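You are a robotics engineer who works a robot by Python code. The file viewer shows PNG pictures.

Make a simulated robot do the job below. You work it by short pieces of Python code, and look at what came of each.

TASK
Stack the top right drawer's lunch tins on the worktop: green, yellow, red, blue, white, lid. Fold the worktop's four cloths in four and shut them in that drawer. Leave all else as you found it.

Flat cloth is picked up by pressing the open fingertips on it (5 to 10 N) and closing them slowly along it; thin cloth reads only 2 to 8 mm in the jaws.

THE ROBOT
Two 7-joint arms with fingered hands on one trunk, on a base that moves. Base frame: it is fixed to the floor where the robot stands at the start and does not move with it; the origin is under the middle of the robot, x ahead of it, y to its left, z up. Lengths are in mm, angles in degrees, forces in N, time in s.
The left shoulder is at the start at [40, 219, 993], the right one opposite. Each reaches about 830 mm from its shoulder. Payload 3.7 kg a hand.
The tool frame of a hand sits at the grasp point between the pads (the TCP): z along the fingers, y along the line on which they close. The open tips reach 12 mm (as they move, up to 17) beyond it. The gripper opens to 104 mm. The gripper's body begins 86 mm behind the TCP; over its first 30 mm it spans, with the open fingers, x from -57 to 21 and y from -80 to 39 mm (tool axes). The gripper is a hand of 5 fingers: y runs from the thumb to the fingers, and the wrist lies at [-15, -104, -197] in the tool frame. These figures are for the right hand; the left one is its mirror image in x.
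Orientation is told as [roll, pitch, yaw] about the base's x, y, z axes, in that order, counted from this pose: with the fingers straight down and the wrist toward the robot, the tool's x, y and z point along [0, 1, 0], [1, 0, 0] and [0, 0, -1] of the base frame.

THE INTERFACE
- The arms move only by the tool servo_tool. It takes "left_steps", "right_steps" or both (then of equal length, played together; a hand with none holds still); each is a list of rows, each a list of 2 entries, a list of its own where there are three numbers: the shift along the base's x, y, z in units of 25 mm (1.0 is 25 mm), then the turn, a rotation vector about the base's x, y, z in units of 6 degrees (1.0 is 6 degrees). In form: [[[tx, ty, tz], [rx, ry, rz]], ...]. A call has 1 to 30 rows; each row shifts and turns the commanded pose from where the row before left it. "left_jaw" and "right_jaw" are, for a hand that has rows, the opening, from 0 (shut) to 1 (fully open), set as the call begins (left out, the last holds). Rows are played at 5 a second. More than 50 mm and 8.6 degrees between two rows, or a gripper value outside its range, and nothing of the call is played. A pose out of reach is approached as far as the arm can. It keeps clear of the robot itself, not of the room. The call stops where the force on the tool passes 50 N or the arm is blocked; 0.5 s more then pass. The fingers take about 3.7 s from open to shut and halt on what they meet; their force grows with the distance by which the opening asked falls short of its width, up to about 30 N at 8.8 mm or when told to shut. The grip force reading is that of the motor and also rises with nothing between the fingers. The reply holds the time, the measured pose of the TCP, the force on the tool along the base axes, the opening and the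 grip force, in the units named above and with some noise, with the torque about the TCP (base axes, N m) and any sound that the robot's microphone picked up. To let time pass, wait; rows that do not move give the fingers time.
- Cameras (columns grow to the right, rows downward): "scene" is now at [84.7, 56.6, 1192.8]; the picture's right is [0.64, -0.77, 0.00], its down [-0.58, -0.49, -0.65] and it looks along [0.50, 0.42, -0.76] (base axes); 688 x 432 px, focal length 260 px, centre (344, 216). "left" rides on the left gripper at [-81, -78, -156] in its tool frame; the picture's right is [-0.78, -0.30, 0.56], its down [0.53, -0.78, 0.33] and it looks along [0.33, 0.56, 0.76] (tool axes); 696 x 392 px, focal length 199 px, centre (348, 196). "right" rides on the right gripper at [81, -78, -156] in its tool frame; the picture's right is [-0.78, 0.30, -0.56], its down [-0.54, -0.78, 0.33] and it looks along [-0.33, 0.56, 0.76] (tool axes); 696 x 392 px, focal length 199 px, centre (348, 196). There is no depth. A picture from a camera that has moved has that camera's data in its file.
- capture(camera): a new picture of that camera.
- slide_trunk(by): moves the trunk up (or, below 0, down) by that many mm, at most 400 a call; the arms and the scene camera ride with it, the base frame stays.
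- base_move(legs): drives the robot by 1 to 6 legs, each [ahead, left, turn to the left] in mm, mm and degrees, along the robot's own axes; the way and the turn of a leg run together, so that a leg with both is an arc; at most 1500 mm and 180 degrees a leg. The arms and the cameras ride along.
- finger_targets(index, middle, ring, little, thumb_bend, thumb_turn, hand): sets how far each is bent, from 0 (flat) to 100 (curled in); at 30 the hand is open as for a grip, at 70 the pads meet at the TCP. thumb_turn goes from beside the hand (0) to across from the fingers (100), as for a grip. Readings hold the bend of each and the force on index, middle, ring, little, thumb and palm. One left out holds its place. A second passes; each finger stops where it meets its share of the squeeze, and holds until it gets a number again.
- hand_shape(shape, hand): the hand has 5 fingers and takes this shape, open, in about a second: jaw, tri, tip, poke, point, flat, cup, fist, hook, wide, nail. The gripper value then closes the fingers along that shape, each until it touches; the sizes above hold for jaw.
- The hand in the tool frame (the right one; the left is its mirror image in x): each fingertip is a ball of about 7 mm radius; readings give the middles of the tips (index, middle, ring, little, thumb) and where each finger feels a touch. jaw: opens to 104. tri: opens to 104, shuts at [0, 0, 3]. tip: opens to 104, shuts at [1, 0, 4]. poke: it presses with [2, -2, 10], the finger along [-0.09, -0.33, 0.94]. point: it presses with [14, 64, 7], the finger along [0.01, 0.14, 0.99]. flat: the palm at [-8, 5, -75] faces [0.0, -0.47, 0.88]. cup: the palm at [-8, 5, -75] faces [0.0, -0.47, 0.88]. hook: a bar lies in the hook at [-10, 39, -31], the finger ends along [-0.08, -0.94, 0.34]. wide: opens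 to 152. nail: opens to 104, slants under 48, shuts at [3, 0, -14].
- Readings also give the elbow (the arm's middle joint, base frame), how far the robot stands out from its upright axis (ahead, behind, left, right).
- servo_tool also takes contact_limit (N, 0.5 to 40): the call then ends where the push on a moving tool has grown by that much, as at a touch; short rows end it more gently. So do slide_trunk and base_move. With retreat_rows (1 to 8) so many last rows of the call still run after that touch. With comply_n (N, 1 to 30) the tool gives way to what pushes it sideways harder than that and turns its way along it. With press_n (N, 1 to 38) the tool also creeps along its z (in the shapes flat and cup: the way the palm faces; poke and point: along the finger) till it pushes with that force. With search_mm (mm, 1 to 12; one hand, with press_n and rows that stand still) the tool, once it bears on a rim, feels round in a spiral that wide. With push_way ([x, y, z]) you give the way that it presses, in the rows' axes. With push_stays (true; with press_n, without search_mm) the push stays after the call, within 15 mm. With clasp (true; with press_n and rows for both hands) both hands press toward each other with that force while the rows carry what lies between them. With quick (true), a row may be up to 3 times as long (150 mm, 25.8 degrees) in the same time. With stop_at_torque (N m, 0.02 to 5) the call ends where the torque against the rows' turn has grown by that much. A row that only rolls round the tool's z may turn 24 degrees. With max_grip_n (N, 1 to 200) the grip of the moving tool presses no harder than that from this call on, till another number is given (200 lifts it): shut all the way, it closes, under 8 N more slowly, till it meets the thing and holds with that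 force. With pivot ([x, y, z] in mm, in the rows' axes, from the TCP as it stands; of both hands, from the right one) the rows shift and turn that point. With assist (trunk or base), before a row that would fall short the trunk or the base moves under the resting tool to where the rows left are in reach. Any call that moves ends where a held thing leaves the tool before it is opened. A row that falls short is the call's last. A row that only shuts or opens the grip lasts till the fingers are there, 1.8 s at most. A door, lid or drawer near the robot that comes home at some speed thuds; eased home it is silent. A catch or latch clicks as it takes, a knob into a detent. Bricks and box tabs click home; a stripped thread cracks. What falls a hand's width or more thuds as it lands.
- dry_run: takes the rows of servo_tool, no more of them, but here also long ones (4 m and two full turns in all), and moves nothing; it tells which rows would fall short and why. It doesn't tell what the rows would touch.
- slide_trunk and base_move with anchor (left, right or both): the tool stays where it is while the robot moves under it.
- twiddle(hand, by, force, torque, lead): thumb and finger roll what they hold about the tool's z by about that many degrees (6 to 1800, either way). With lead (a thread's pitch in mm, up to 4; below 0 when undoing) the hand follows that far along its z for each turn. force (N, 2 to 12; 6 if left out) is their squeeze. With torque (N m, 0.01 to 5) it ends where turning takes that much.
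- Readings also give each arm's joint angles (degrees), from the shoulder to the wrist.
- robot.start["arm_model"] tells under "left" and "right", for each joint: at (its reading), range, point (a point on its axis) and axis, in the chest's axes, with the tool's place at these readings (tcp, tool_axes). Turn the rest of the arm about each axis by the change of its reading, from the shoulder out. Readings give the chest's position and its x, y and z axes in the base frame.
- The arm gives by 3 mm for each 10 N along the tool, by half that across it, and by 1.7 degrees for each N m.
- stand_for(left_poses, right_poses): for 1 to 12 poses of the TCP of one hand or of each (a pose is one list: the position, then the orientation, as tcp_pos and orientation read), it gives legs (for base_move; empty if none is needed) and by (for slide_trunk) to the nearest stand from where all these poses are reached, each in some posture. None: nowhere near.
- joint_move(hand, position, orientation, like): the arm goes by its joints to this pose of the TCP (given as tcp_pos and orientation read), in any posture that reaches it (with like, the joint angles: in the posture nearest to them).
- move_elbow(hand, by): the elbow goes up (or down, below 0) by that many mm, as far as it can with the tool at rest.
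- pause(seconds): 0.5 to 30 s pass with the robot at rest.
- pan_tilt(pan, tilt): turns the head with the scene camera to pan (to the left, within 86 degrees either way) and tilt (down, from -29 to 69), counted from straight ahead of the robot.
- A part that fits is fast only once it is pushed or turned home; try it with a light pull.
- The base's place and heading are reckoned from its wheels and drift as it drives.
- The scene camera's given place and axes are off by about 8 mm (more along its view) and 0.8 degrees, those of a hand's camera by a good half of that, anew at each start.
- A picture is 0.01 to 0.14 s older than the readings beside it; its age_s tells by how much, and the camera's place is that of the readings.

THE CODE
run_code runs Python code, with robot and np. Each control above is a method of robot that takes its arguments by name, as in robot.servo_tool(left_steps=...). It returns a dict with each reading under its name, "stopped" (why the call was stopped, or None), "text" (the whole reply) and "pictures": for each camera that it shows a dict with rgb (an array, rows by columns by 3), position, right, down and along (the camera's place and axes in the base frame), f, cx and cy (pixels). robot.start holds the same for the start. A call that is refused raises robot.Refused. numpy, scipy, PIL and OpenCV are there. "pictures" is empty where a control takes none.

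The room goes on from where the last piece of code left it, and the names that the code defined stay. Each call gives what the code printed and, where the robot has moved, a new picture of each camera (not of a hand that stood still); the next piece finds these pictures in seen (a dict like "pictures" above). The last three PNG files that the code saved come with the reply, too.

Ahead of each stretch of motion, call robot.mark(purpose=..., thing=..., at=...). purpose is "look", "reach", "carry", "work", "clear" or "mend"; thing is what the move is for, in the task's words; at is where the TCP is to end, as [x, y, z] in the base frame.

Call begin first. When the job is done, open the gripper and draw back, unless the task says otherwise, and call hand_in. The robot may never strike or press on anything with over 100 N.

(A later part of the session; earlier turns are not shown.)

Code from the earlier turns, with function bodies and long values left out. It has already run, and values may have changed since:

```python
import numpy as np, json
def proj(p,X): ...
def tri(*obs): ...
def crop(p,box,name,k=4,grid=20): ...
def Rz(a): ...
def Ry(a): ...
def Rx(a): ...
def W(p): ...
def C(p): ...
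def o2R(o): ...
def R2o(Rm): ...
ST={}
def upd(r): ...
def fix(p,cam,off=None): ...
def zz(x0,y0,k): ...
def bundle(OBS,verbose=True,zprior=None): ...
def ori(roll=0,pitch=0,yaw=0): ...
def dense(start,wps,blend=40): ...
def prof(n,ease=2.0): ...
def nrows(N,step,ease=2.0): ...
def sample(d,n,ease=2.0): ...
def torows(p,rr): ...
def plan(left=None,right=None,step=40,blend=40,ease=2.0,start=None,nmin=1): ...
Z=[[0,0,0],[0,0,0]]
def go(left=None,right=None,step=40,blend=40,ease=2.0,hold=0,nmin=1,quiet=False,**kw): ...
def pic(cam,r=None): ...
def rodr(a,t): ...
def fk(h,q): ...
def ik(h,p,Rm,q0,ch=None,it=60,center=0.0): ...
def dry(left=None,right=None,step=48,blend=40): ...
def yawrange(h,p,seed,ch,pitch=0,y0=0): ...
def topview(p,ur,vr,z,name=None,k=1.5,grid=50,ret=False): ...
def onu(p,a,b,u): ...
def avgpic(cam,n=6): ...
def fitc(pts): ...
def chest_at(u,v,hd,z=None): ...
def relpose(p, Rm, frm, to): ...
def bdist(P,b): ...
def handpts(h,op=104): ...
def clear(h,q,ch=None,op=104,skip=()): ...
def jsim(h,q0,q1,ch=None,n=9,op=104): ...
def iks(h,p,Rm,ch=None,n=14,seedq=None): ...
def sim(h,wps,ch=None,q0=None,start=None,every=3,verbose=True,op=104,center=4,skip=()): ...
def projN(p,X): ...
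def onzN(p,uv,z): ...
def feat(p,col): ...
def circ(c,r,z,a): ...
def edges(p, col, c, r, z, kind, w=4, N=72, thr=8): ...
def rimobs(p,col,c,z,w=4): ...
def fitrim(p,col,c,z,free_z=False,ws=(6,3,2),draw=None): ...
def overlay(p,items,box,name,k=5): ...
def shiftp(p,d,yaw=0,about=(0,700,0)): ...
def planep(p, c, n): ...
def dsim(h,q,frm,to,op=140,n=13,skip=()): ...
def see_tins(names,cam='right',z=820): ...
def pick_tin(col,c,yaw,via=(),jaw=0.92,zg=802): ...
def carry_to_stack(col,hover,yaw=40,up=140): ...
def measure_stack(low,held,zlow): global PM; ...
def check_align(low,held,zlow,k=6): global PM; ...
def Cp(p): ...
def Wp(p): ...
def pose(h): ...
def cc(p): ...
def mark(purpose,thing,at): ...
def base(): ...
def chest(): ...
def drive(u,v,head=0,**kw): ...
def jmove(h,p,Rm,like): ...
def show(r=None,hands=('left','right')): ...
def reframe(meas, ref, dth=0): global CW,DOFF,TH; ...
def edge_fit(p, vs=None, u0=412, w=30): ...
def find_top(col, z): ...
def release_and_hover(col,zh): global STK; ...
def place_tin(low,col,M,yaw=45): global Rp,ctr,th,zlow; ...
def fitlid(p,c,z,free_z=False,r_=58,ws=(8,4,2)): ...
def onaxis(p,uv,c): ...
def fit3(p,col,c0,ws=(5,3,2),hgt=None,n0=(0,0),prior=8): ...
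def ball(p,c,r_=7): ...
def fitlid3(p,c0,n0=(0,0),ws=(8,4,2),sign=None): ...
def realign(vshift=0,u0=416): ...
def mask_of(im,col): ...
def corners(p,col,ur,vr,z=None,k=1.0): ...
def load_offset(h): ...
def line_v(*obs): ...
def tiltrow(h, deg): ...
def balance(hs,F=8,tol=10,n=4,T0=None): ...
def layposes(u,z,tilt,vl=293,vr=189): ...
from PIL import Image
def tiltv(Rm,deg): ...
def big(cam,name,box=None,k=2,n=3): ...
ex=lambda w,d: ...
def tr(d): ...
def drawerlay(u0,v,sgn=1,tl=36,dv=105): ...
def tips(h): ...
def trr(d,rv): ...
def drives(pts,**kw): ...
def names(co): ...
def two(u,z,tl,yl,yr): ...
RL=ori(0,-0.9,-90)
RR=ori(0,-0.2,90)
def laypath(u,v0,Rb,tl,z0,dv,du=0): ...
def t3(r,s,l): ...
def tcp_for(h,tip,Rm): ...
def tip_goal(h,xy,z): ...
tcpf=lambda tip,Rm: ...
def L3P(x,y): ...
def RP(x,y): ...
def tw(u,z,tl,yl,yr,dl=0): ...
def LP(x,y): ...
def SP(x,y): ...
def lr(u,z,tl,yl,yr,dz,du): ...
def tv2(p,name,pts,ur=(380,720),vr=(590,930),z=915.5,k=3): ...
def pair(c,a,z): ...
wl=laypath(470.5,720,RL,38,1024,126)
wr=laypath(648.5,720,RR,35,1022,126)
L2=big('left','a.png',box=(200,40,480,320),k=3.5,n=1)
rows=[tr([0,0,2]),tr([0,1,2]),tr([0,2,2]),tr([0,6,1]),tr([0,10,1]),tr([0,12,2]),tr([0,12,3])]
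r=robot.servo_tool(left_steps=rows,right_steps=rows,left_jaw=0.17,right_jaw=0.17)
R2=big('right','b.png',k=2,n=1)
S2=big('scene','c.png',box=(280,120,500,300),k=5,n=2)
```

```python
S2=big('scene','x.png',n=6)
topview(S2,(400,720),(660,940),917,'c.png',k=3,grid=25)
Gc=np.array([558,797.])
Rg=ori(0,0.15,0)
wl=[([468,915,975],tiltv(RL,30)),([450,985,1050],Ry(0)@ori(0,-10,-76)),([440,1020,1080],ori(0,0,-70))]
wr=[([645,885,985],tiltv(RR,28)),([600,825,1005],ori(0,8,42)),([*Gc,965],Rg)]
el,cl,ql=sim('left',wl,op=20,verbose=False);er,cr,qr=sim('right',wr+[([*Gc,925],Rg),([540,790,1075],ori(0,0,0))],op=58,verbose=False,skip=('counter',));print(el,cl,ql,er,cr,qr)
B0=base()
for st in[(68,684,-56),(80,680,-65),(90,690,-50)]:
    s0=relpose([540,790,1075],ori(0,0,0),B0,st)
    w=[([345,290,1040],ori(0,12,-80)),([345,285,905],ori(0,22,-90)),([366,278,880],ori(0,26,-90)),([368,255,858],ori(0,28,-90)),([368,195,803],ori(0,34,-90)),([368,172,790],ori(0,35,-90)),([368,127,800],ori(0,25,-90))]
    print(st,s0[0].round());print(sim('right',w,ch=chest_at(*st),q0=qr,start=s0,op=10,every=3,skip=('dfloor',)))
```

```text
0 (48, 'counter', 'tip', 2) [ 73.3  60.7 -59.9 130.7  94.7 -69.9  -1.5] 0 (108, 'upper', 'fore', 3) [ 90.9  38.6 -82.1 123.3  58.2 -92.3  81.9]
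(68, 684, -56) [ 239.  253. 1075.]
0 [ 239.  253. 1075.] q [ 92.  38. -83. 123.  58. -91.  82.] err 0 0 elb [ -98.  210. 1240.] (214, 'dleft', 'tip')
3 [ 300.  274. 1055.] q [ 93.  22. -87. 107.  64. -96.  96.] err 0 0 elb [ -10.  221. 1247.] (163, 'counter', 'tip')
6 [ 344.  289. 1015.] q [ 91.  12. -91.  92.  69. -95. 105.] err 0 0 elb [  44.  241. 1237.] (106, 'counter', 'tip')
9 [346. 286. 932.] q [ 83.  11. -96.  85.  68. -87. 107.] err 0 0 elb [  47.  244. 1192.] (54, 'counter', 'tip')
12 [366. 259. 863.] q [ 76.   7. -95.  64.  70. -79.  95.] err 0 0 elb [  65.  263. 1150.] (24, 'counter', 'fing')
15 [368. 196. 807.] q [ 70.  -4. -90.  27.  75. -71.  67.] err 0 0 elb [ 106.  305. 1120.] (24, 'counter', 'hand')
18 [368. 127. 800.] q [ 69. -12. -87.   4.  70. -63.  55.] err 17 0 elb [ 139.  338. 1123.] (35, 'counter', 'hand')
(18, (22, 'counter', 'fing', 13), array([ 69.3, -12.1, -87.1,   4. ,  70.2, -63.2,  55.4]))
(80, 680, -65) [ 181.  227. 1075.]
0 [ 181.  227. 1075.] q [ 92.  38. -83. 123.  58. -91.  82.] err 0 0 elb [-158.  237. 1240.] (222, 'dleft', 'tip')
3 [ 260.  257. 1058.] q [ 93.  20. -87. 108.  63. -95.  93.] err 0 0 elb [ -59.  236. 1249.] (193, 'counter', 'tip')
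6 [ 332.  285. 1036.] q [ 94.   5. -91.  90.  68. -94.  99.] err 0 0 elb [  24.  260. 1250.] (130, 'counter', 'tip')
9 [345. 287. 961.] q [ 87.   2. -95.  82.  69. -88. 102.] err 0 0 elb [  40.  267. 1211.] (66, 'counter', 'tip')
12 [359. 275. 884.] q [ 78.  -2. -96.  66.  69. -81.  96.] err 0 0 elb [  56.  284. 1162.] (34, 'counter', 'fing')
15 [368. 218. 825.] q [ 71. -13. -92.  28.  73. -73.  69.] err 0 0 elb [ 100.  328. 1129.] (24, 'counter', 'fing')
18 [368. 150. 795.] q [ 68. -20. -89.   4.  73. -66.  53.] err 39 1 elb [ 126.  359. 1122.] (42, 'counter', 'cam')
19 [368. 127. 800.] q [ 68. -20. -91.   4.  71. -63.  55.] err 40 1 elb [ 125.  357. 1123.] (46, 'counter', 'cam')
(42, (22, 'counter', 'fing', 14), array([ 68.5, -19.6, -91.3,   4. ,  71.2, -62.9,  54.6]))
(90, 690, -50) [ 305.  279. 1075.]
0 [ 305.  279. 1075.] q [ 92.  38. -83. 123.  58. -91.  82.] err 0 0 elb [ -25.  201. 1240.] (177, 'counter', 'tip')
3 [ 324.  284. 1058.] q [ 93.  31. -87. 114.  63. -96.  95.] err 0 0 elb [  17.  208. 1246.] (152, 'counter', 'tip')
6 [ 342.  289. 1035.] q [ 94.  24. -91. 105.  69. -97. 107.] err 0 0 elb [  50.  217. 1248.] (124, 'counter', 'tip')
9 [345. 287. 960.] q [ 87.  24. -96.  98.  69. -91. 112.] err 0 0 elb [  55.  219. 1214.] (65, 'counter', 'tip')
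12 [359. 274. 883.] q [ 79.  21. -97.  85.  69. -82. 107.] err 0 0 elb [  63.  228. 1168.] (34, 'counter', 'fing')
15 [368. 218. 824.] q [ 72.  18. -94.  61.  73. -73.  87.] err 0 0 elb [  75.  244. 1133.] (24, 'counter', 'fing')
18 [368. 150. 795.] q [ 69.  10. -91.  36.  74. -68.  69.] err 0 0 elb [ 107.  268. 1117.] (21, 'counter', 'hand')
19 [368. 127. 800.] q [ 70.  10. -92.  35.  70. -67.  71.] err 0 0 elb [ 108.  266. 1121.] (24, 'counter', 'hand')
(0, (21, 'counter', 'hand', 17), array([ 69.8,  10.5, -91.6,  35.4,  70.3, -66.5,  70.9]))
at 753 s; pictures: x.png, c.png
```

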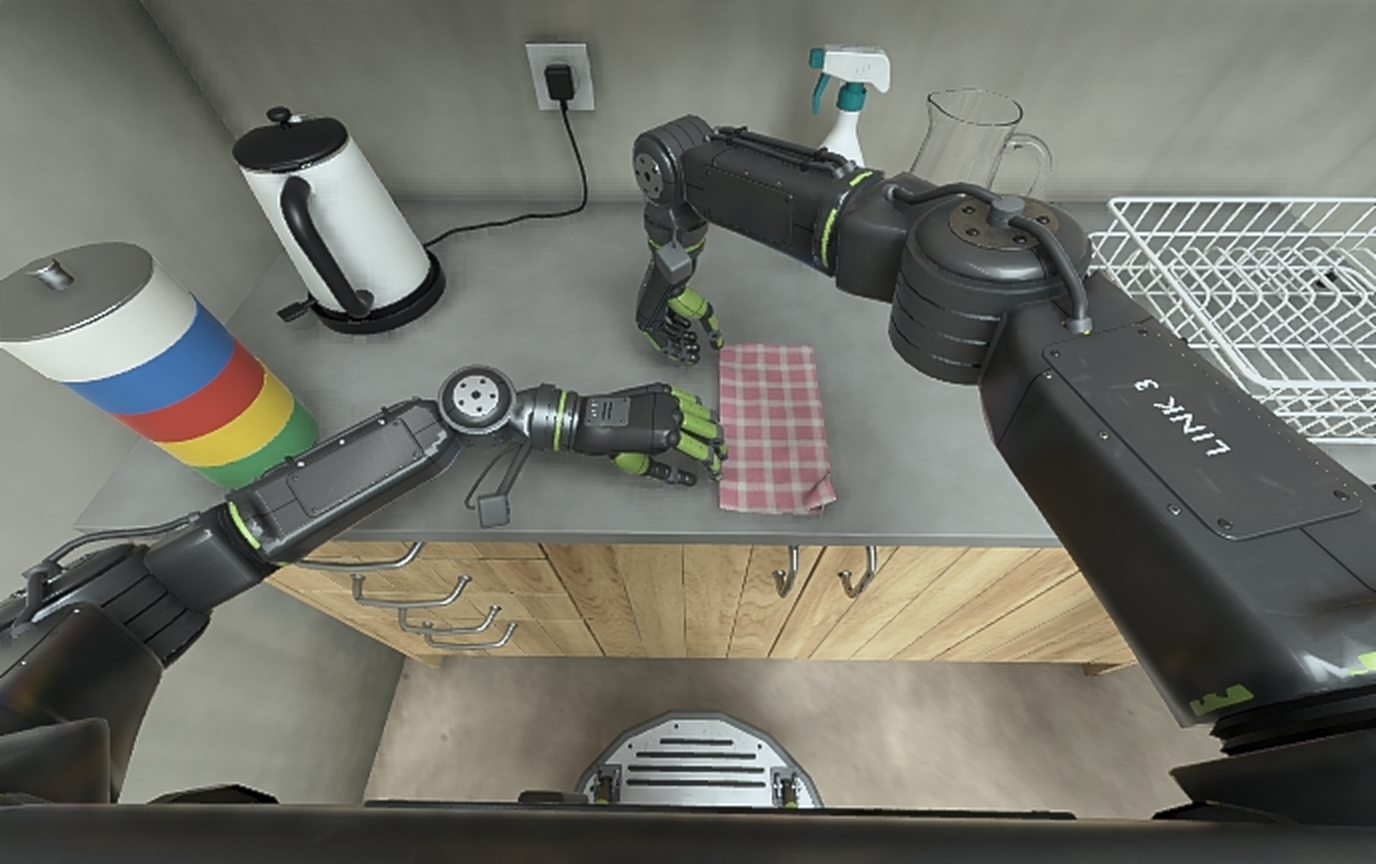

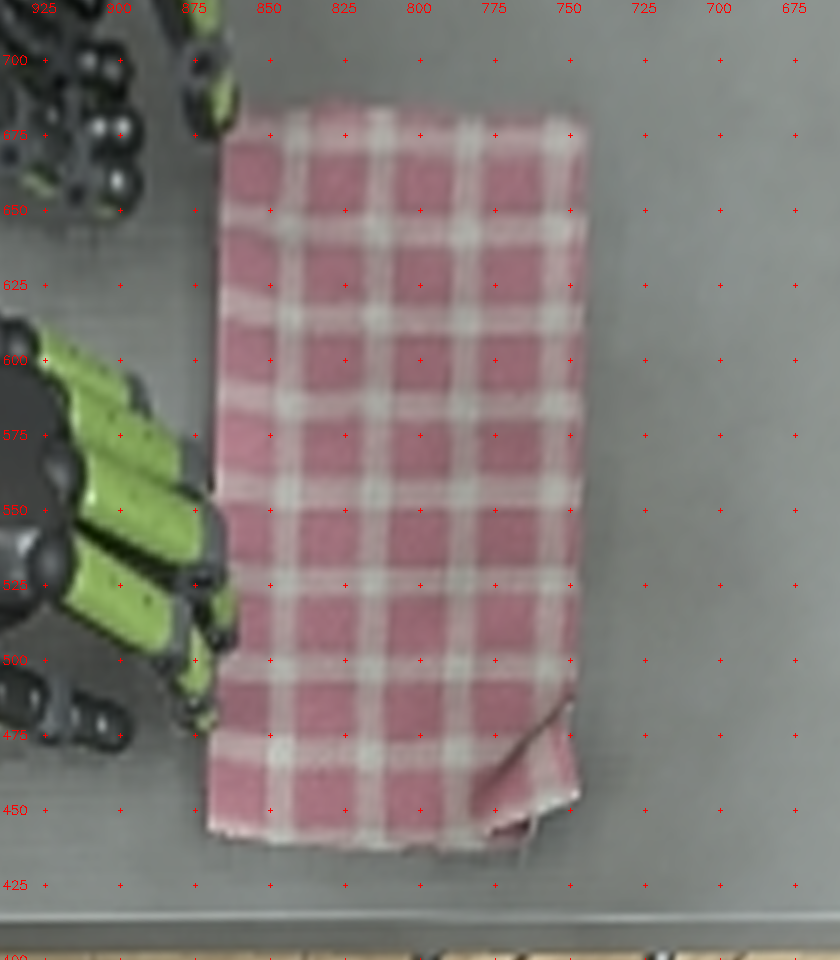

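```python
m=robot.start['arm_model']['right']
try: print([j['range'] for j in m['joints']])
except Exception as ex_: print(m)
Gc=np.array([556,810.])
wr=[([645,885,985],tiltv(RR,28)),([600,830,1005],ori(0,8,42)),([*Gc,965],Rg)]
mark('reach','pink cloth',[*Gc,925])
r=go(wl,wr,step=35,right_jaw=0.56)
R2=big('right','x.png',n=4)
tv2(R2,'b.png',[*tips('right')[[0,1,4]],pose('right')[0]],ur=(400,720),vr=(680,940),z=917)
```

```text
{'at': [116.03, 15.6, -77.53, 102.63, -98.28, 101.41, -95.1], 'range': [[-66.0, 170.0], [-23.0, 147.0], [-147.0, 147.0], [2.0, 144.0], [-164.0, 164.0], [-115.0, 115.0], [-172.0, 172.0]], 'point': [[40.0, -152.5, 0.3], [40.0, -221.0, 0.2], [122.3, -246.7, 40.3], [317.3, -287.8, 140.3], [330.0, -197.5, 169.7], [319.8, -3.1, 211.8], [352.8, -3.0, 167.8]], 'axis': [[0.0, -1.0, -0.0019], [0.4389, 0.0017, -0.8986], [0.8655, -0.2697, 0.4222], [-0.4807, -0.2096, 0.8515], [-0.0515, 0.9761, 0.2112], [-0.797, 0.0873, -0.5976], [0.6001, 0.0022, -0.7999]], 'slides': [False, False, False, False, False, False, False], 'tcp': [423.7, 12.3, 14.3], 'tool_axes': [[-0.0026, 1.0, 0.0007], [1.0, 0.0026, -0.0022], [-0.0022, 0.0007, -1.0]]}
left p [ 440.  1019.8 1079.2] o [  0.2  -0.1 -70. ] F [ 0.4 -0.2  0.3] open 17.9 gf 0.1 ff [0.0, 0.0, 0.0, 0.0, 0.0, 0.0] q [ 76.  61. -63. 131.  95. -68.  -1.] elb [ 293. 1378. 1198.]
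right p [556.  808.6 965.3] o [ 0.2  0.  -0.1] F [ 0.2  0.7 -0.6] open 57.5 gf 0.2 ff [0.1, 0.1, 0.0, 0.0, 0.1, 0.1] q [ 85.  35. -97. 118.  44. -80.  90.] elb [ 397.  506. 1203.]
base [ 87.2 890.3  -0.1] chest z 1229.4 t 756.9
at 757 s; pictures: scene, right, left, x.png, b.png
```

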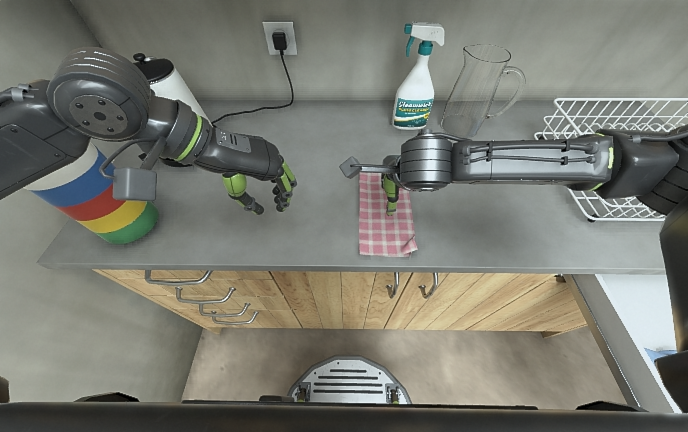

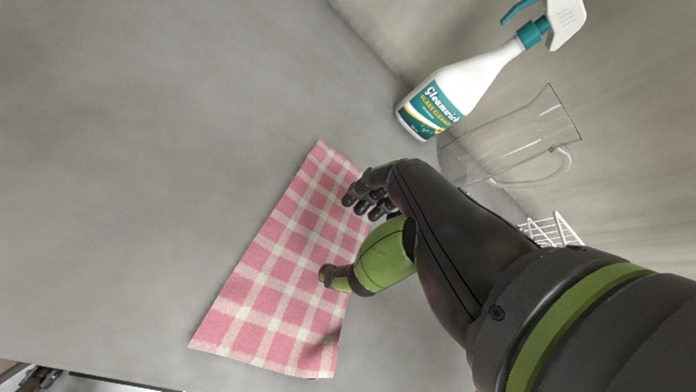

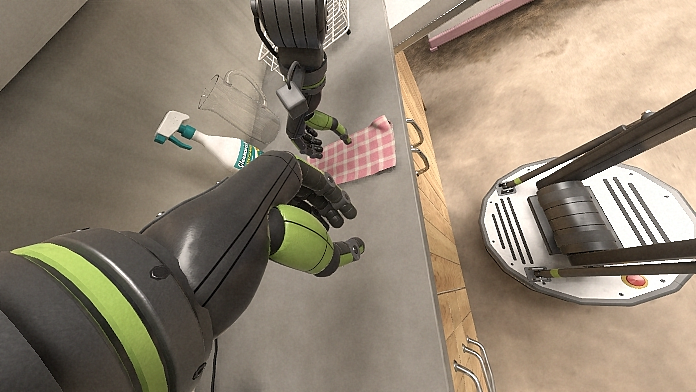

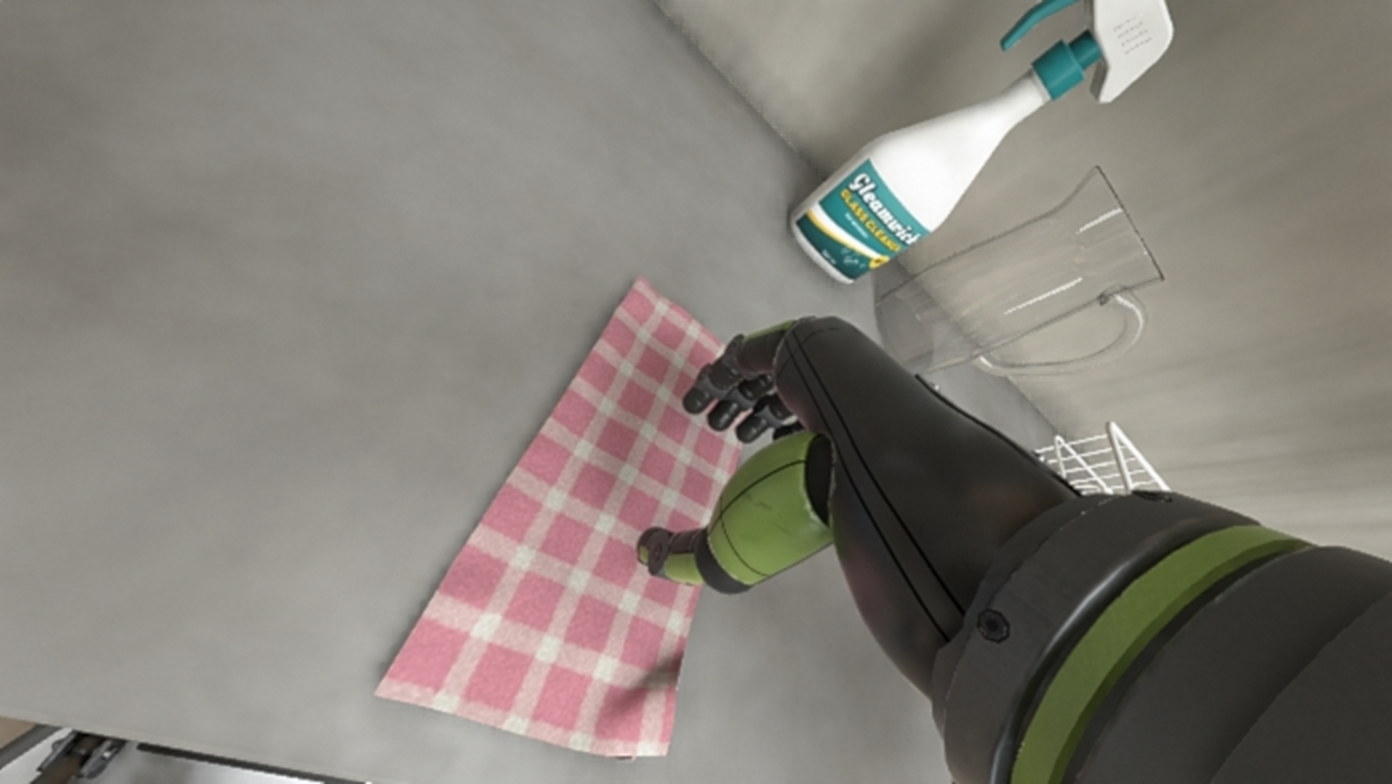

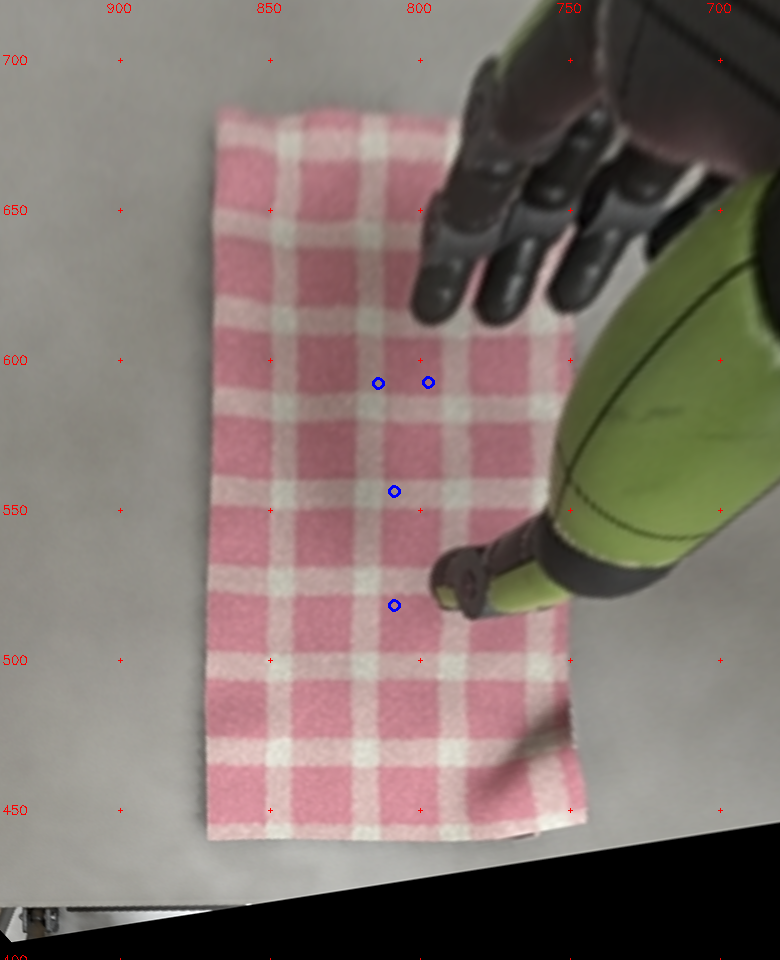

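```python
r=go(right=[([556.5,813,931],ori(0,0.1,-0.5))],step=20,quiet=True)
mark('work','pink cloth',[556,813,924])
r=robot.servo_tool(right_steps=[Z]*6,press_n=8);show(r,['right']);lo=load_offset('right');print(lo)
if abs(lo[0])>16:
    r=robot.servo_tool(right_steps=[tiltrow('right',-np.clip(lo[0]/36,-1,1)*0.6)]+[Z]*2,press_n=8);upd(r);lo=load_offset('right');print(lo)
if abs(lo[0])<=18:
    r=robot.servo_tool(right_steps=[Z]*12,press_n=8,right_jaw=0);show(r,['right'])
R2=big('right','b.png',box=(180,100,440,392),k=3.5,n=1)
L2=big('left','a.png',box=(280,80,420,200),k=7,n=1)
```

```text
right p [557.4 813.6 922.3] o [ 0.2 -0.1 -0.6] F [-1.7  0.8  8. ] open 59.2 gf 0.0 ff [0.0, 0.0, 0.0, 0.1, 0.0, 0.0] q [  80.   33. -100.  114.   38.  -78.   91.] elb [ 398.  515. 1176.]
base [ 87.2 890.3  -0.1] chest z 1229.1 t 760.1
(np.float64(8.1), np.float64(-9.5))
right p [558.  814.1 922.4] o [ 0.2 -0.2 -0.6] F [-0.   0.7  8. ] open 0.0 gf 30.3 ff [0.1, 0.0, 0.0, 0.0, 0.0, 0.1] q [ 79.  33. -99. 114.  38. -78.  91.] elb [ 398.  515. 1175.]
base [ 87.2 890.3  -0.1] chest z 1229.1 t 765.4
at 765 s; pictures: scene, right, b.png, a.png
```

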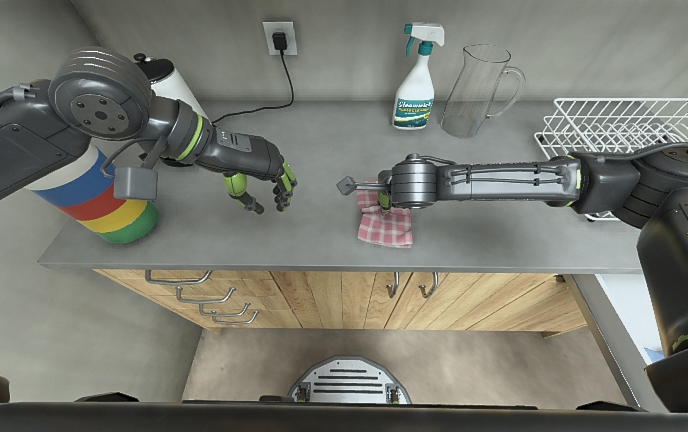

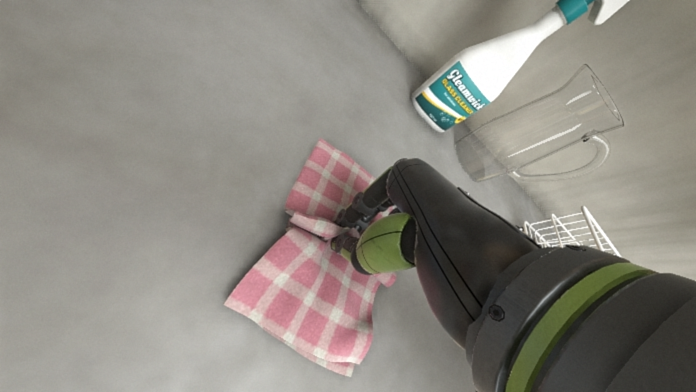

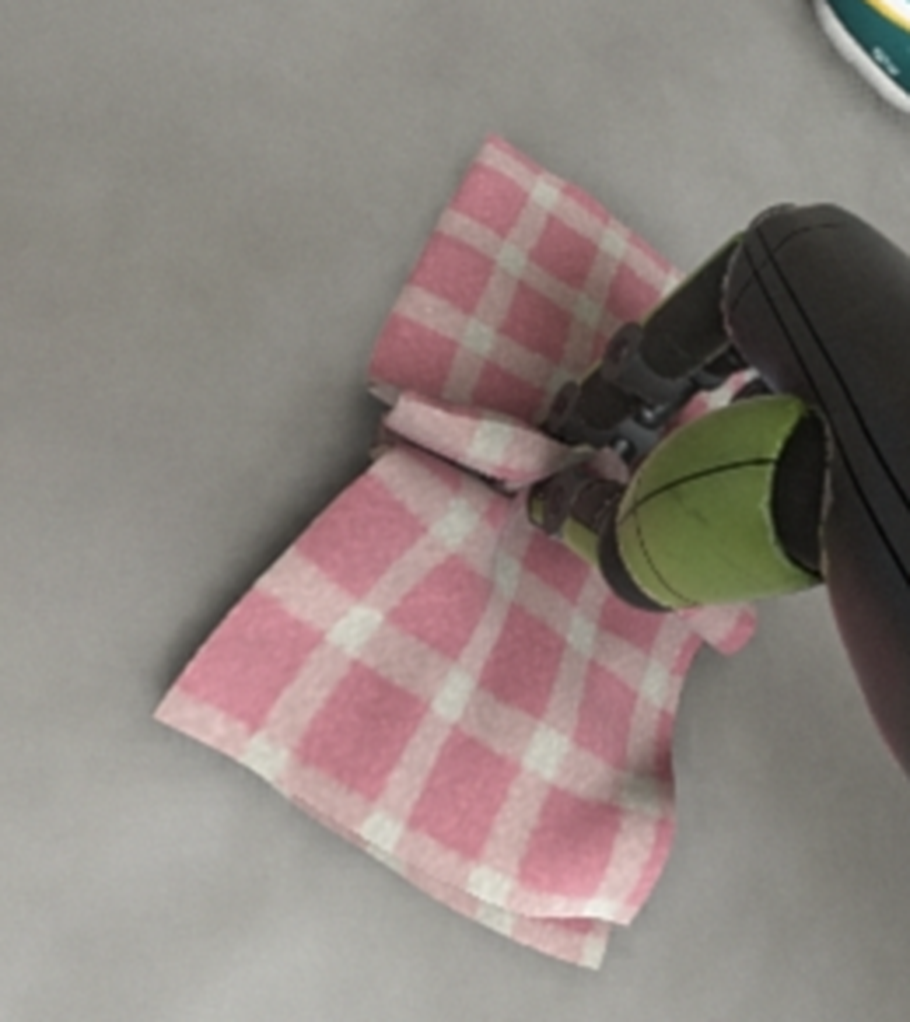

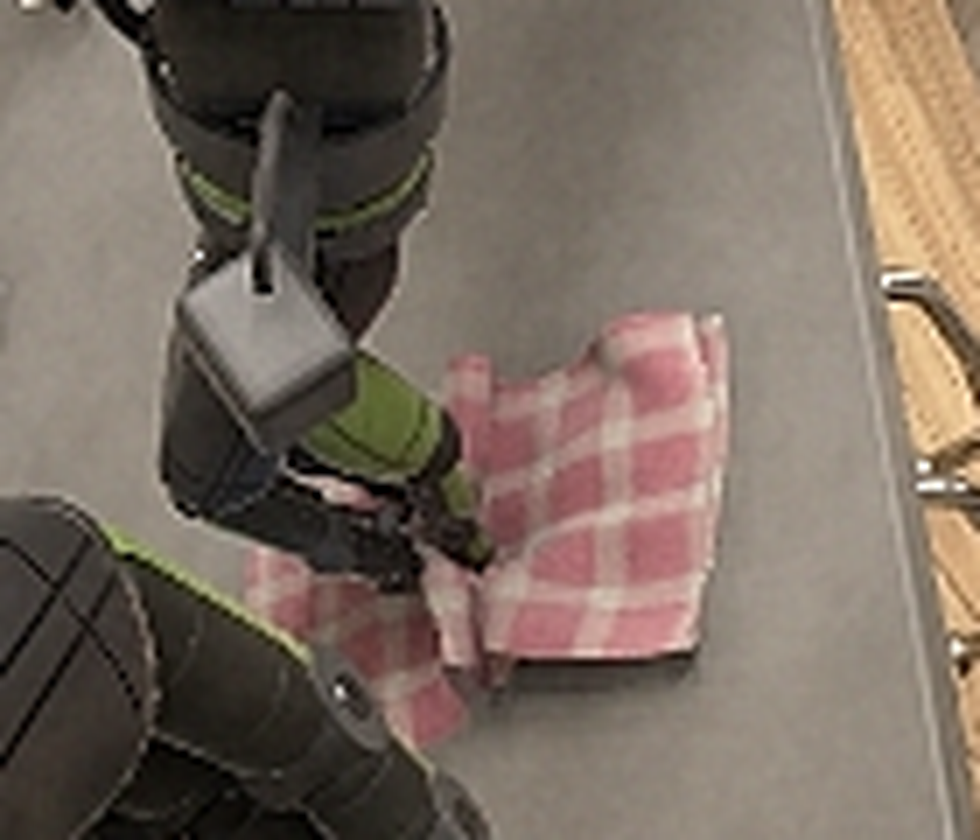

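```python
pr,Rq=pose('right')
mark('carry','pink cloth',[545,800,1075])
r=go(right=[(pr+[0,0,40],Rq),(pr+[-3,-3,110],Rq),([545,800,1075],ori(0,0,0))],step=16,blend=20,hold=2)
R2=big('right','b.png',box=(200,130,440,392),k=3.5,n=1)
L2=big('left','a.png',box=(220,20,420,200),k=5,n=1)
S2=big('scene','c.png',box=(320,120,480,260),k=6,n=1)
```

```text
right p [ 543.8  798.5 1070.2] o [-0.1  0.6 -0.1] F [ 0.1  0.7 -0.5] open 0.0 gf 30.2 ff [0.1, 0.0, 0.0, 0.0, 0.0, 0.0] q [ 95.  37. -88. 121.  60. -89.  84.] elb [ 390.  494. 1254.]
base [ 87.2 890.3  -0.1] chest z 1229.9 t 768.5
at 770 s; pictures: scene, right, b.png, a.png, c.png
```

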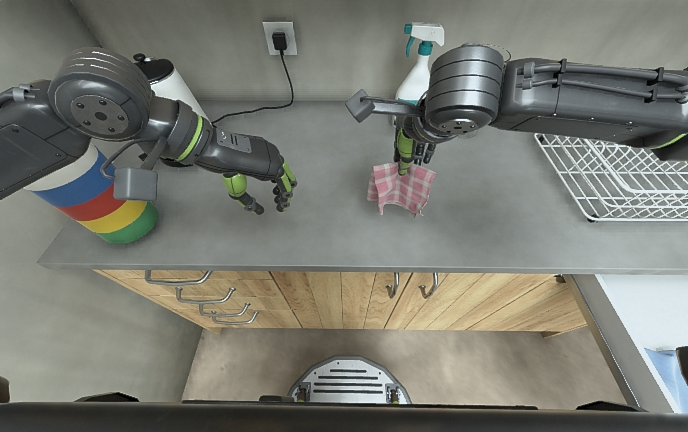

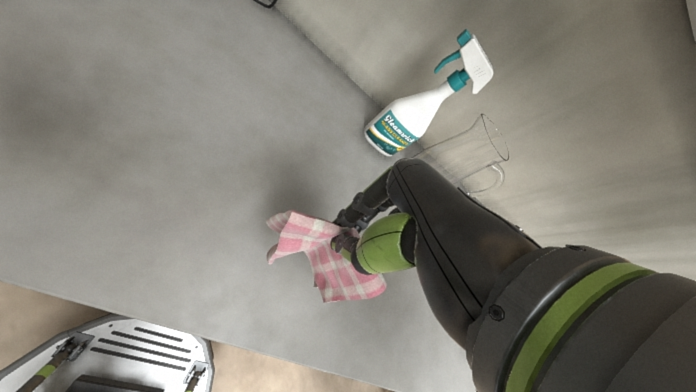

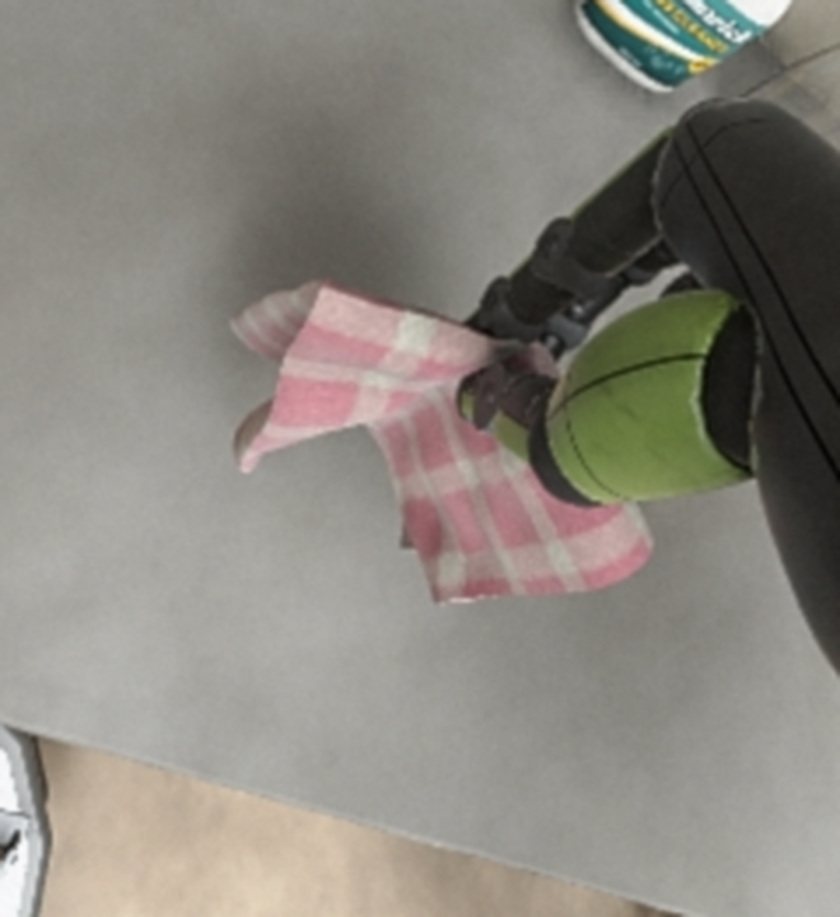

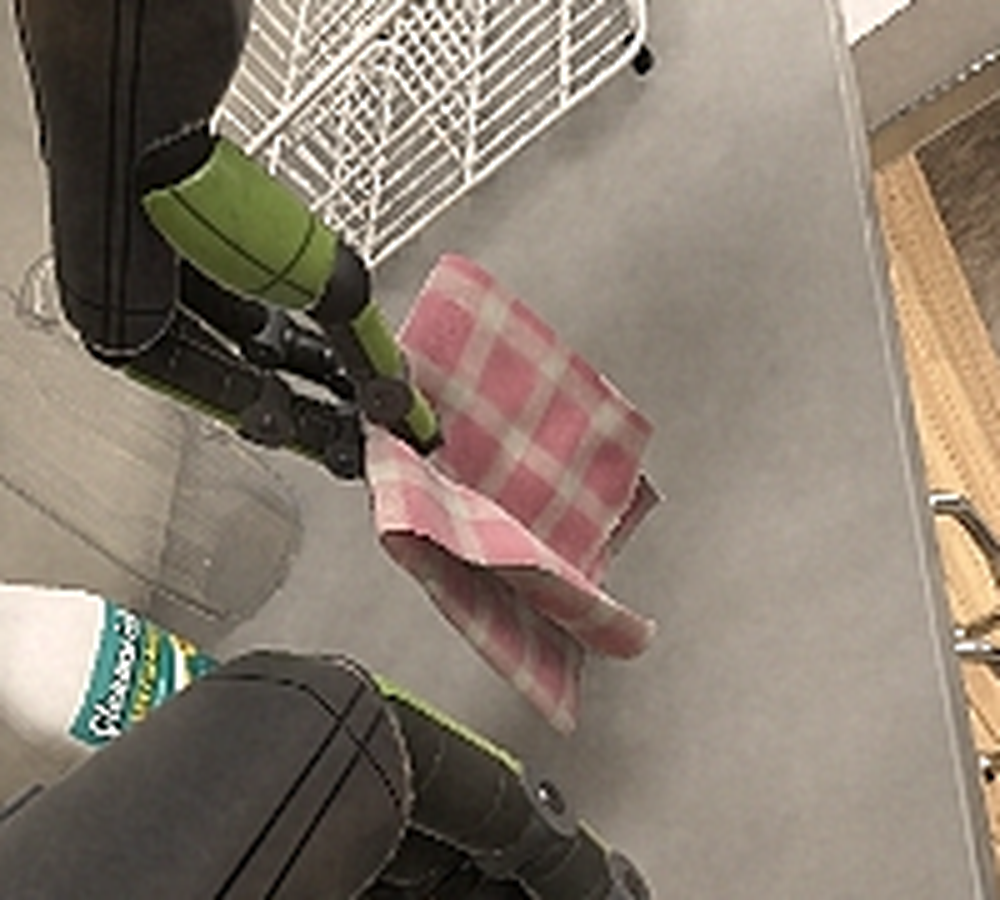

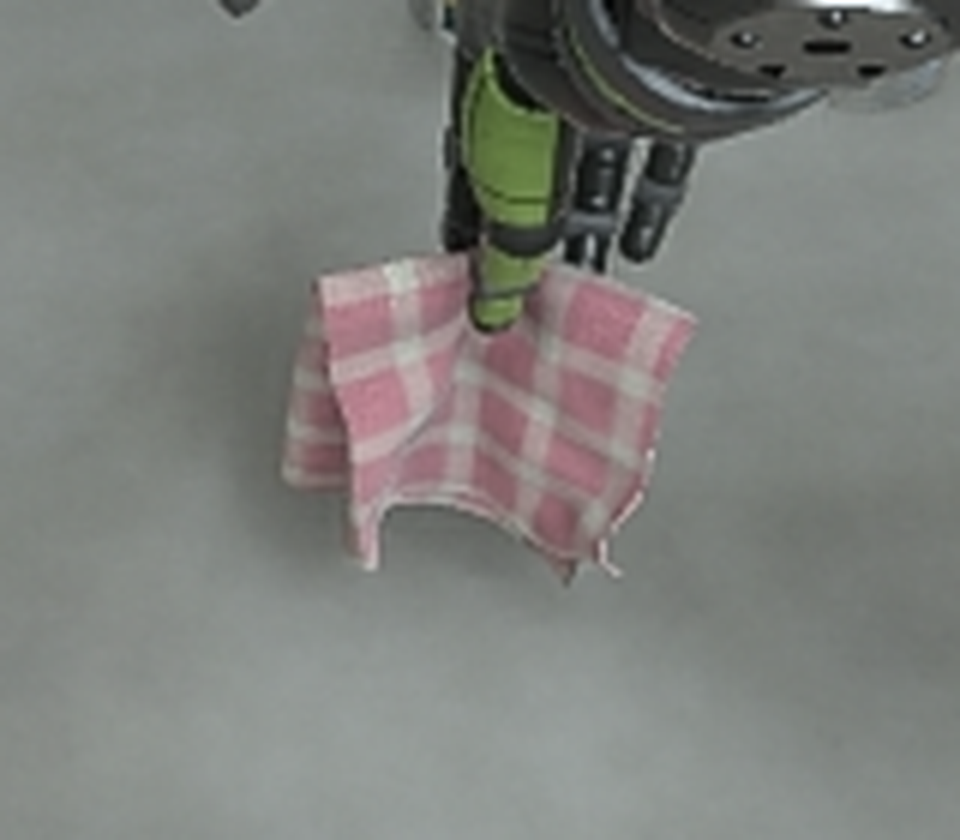

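```python
B0=base();mid=(84,778,-6);st=(88,688,-50)
for h in('left','right'):
    q=np.array(ST[h+'_joint angles']);print(h,dsim(h,q,B0,mid,op=20),dsim(h,q,mid,st,op=20))
mark('carry','pink cloth',[366,172,792])
r=drives([mid,st]);show(r)
S2=big('scene','a.png',k=2,n=3)
R2=big('right','b.png',k=2,n=3)
```

```text
left (84, 'stack', 'upper', np.float64(0.58)) (94, 'stack', 'upper', np.float64(0.08))
right (145, 'counter', 'tip', np.float64(0.0)) (70, 'rack', 'fing', np.float64(0.42))
left p [ 413.3  498.8 1079.7] o [   0.2   -0.1 -120.2] F [0.2 0.1 0.1] open 17.9 gf 0.2 ff [0.0, 0.0, 0.0, 0.1, 0.0, 0.0] q [ 76.  61. -63. 131.  95. -68.  -2.] elb [ 594.  840. 1198.]
right p [ 310.8  277.6 1070.8] o [ -0.4   0.5 -50. ] F [ 0.5  0.4 -0.3] open 0.0 gf 30.0 ff [0.0, 0.0, 0.0, 0.1, 0.1, 0.0] q [ 95.  37. -88. 121.  60. -89.  84.] elb [ -21.  200. 1255.]
base [ 86.3 684.1 -50.1] chest z 1229.8 t 773.3
at 775 s; pictures: scene, right, left, a.png, b.png
```

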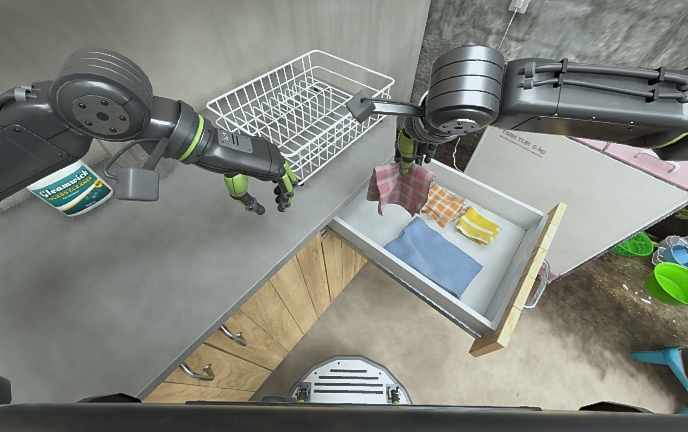

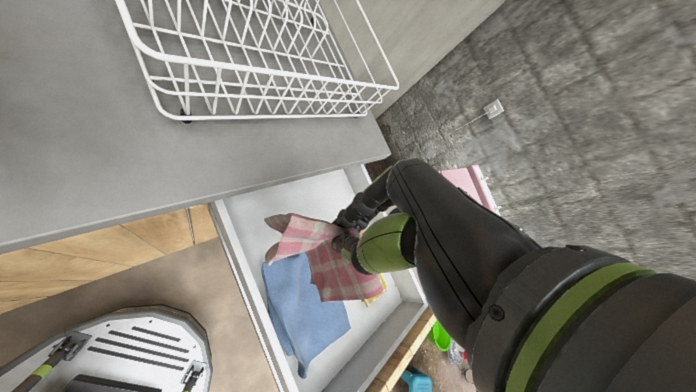

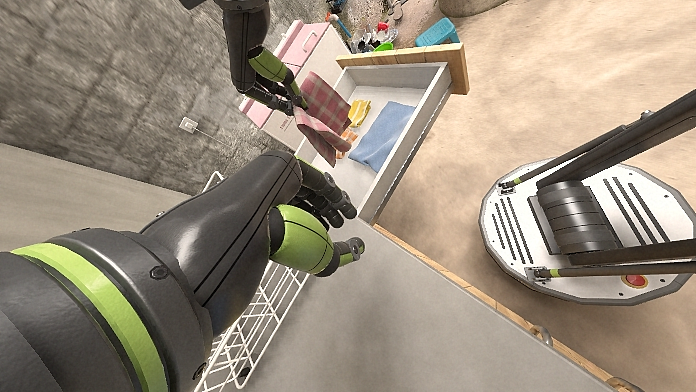

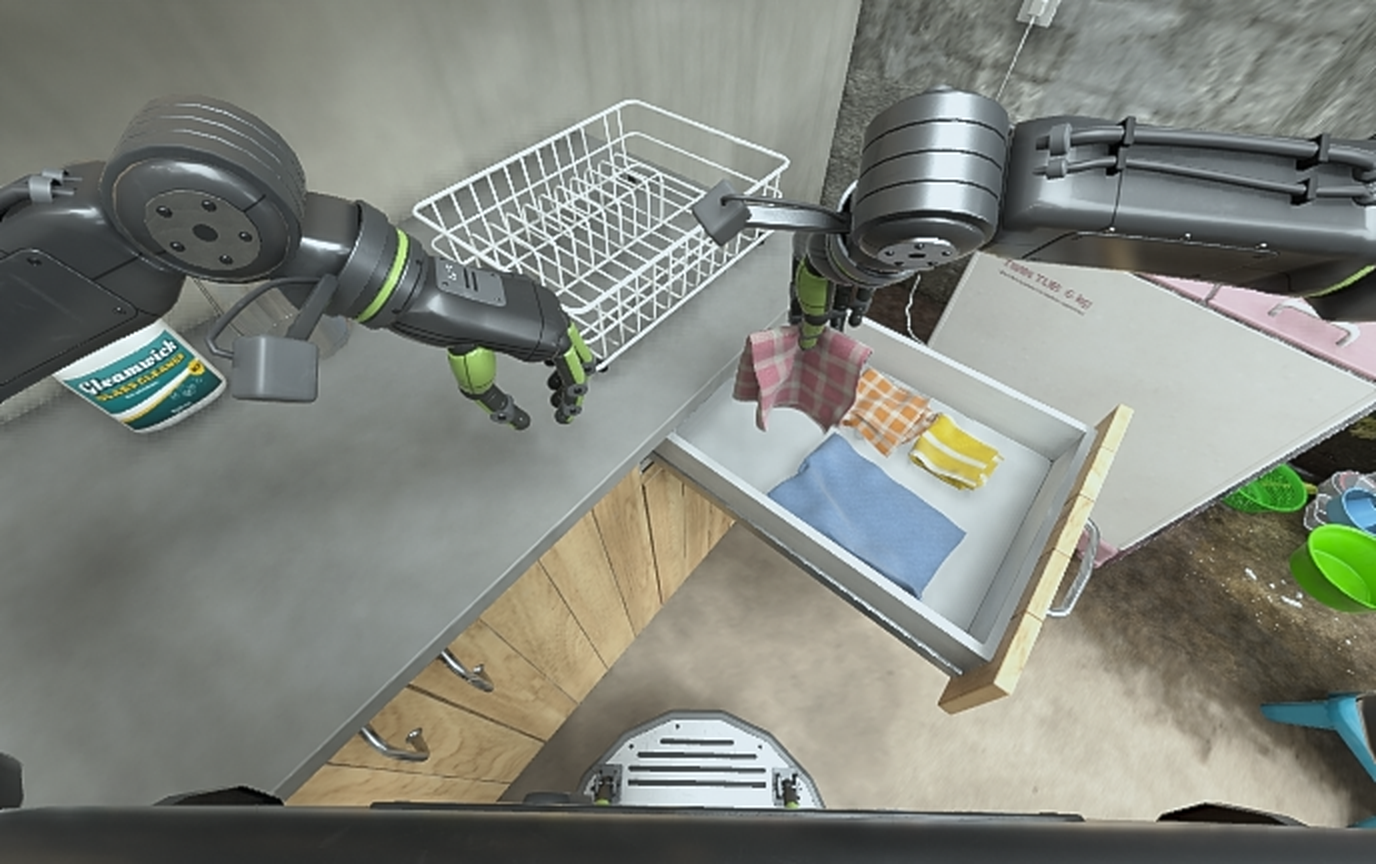

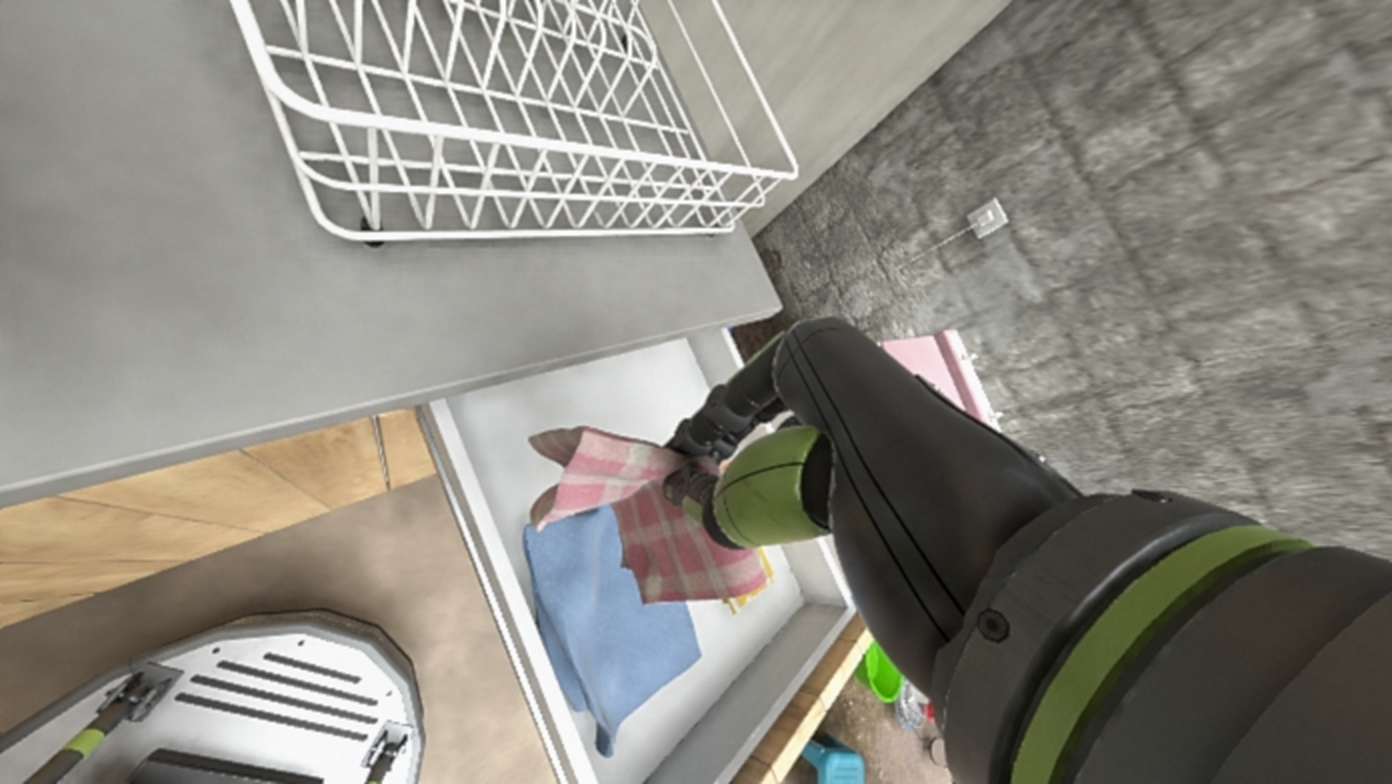

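```python
a=topview(S2,(200,520),(-100,420),914,None,k=2,grid=50);b=topview(R2,(200,520),(-100,420),914,None,k=2,grid=50)
Image.fromarray(np.vstack([a,b])).save('a.png')
a=topview(S2,(200,520),(-100,420),774,None,k=2,grid=50);b=topview(R2,(200,520),(-100,420),774,None,k=2,grid=50)
Image.fromarray(np.vstack([a,b])).save('b.png')
```

```text
at 775 s; pictures: a.png, b.png
```

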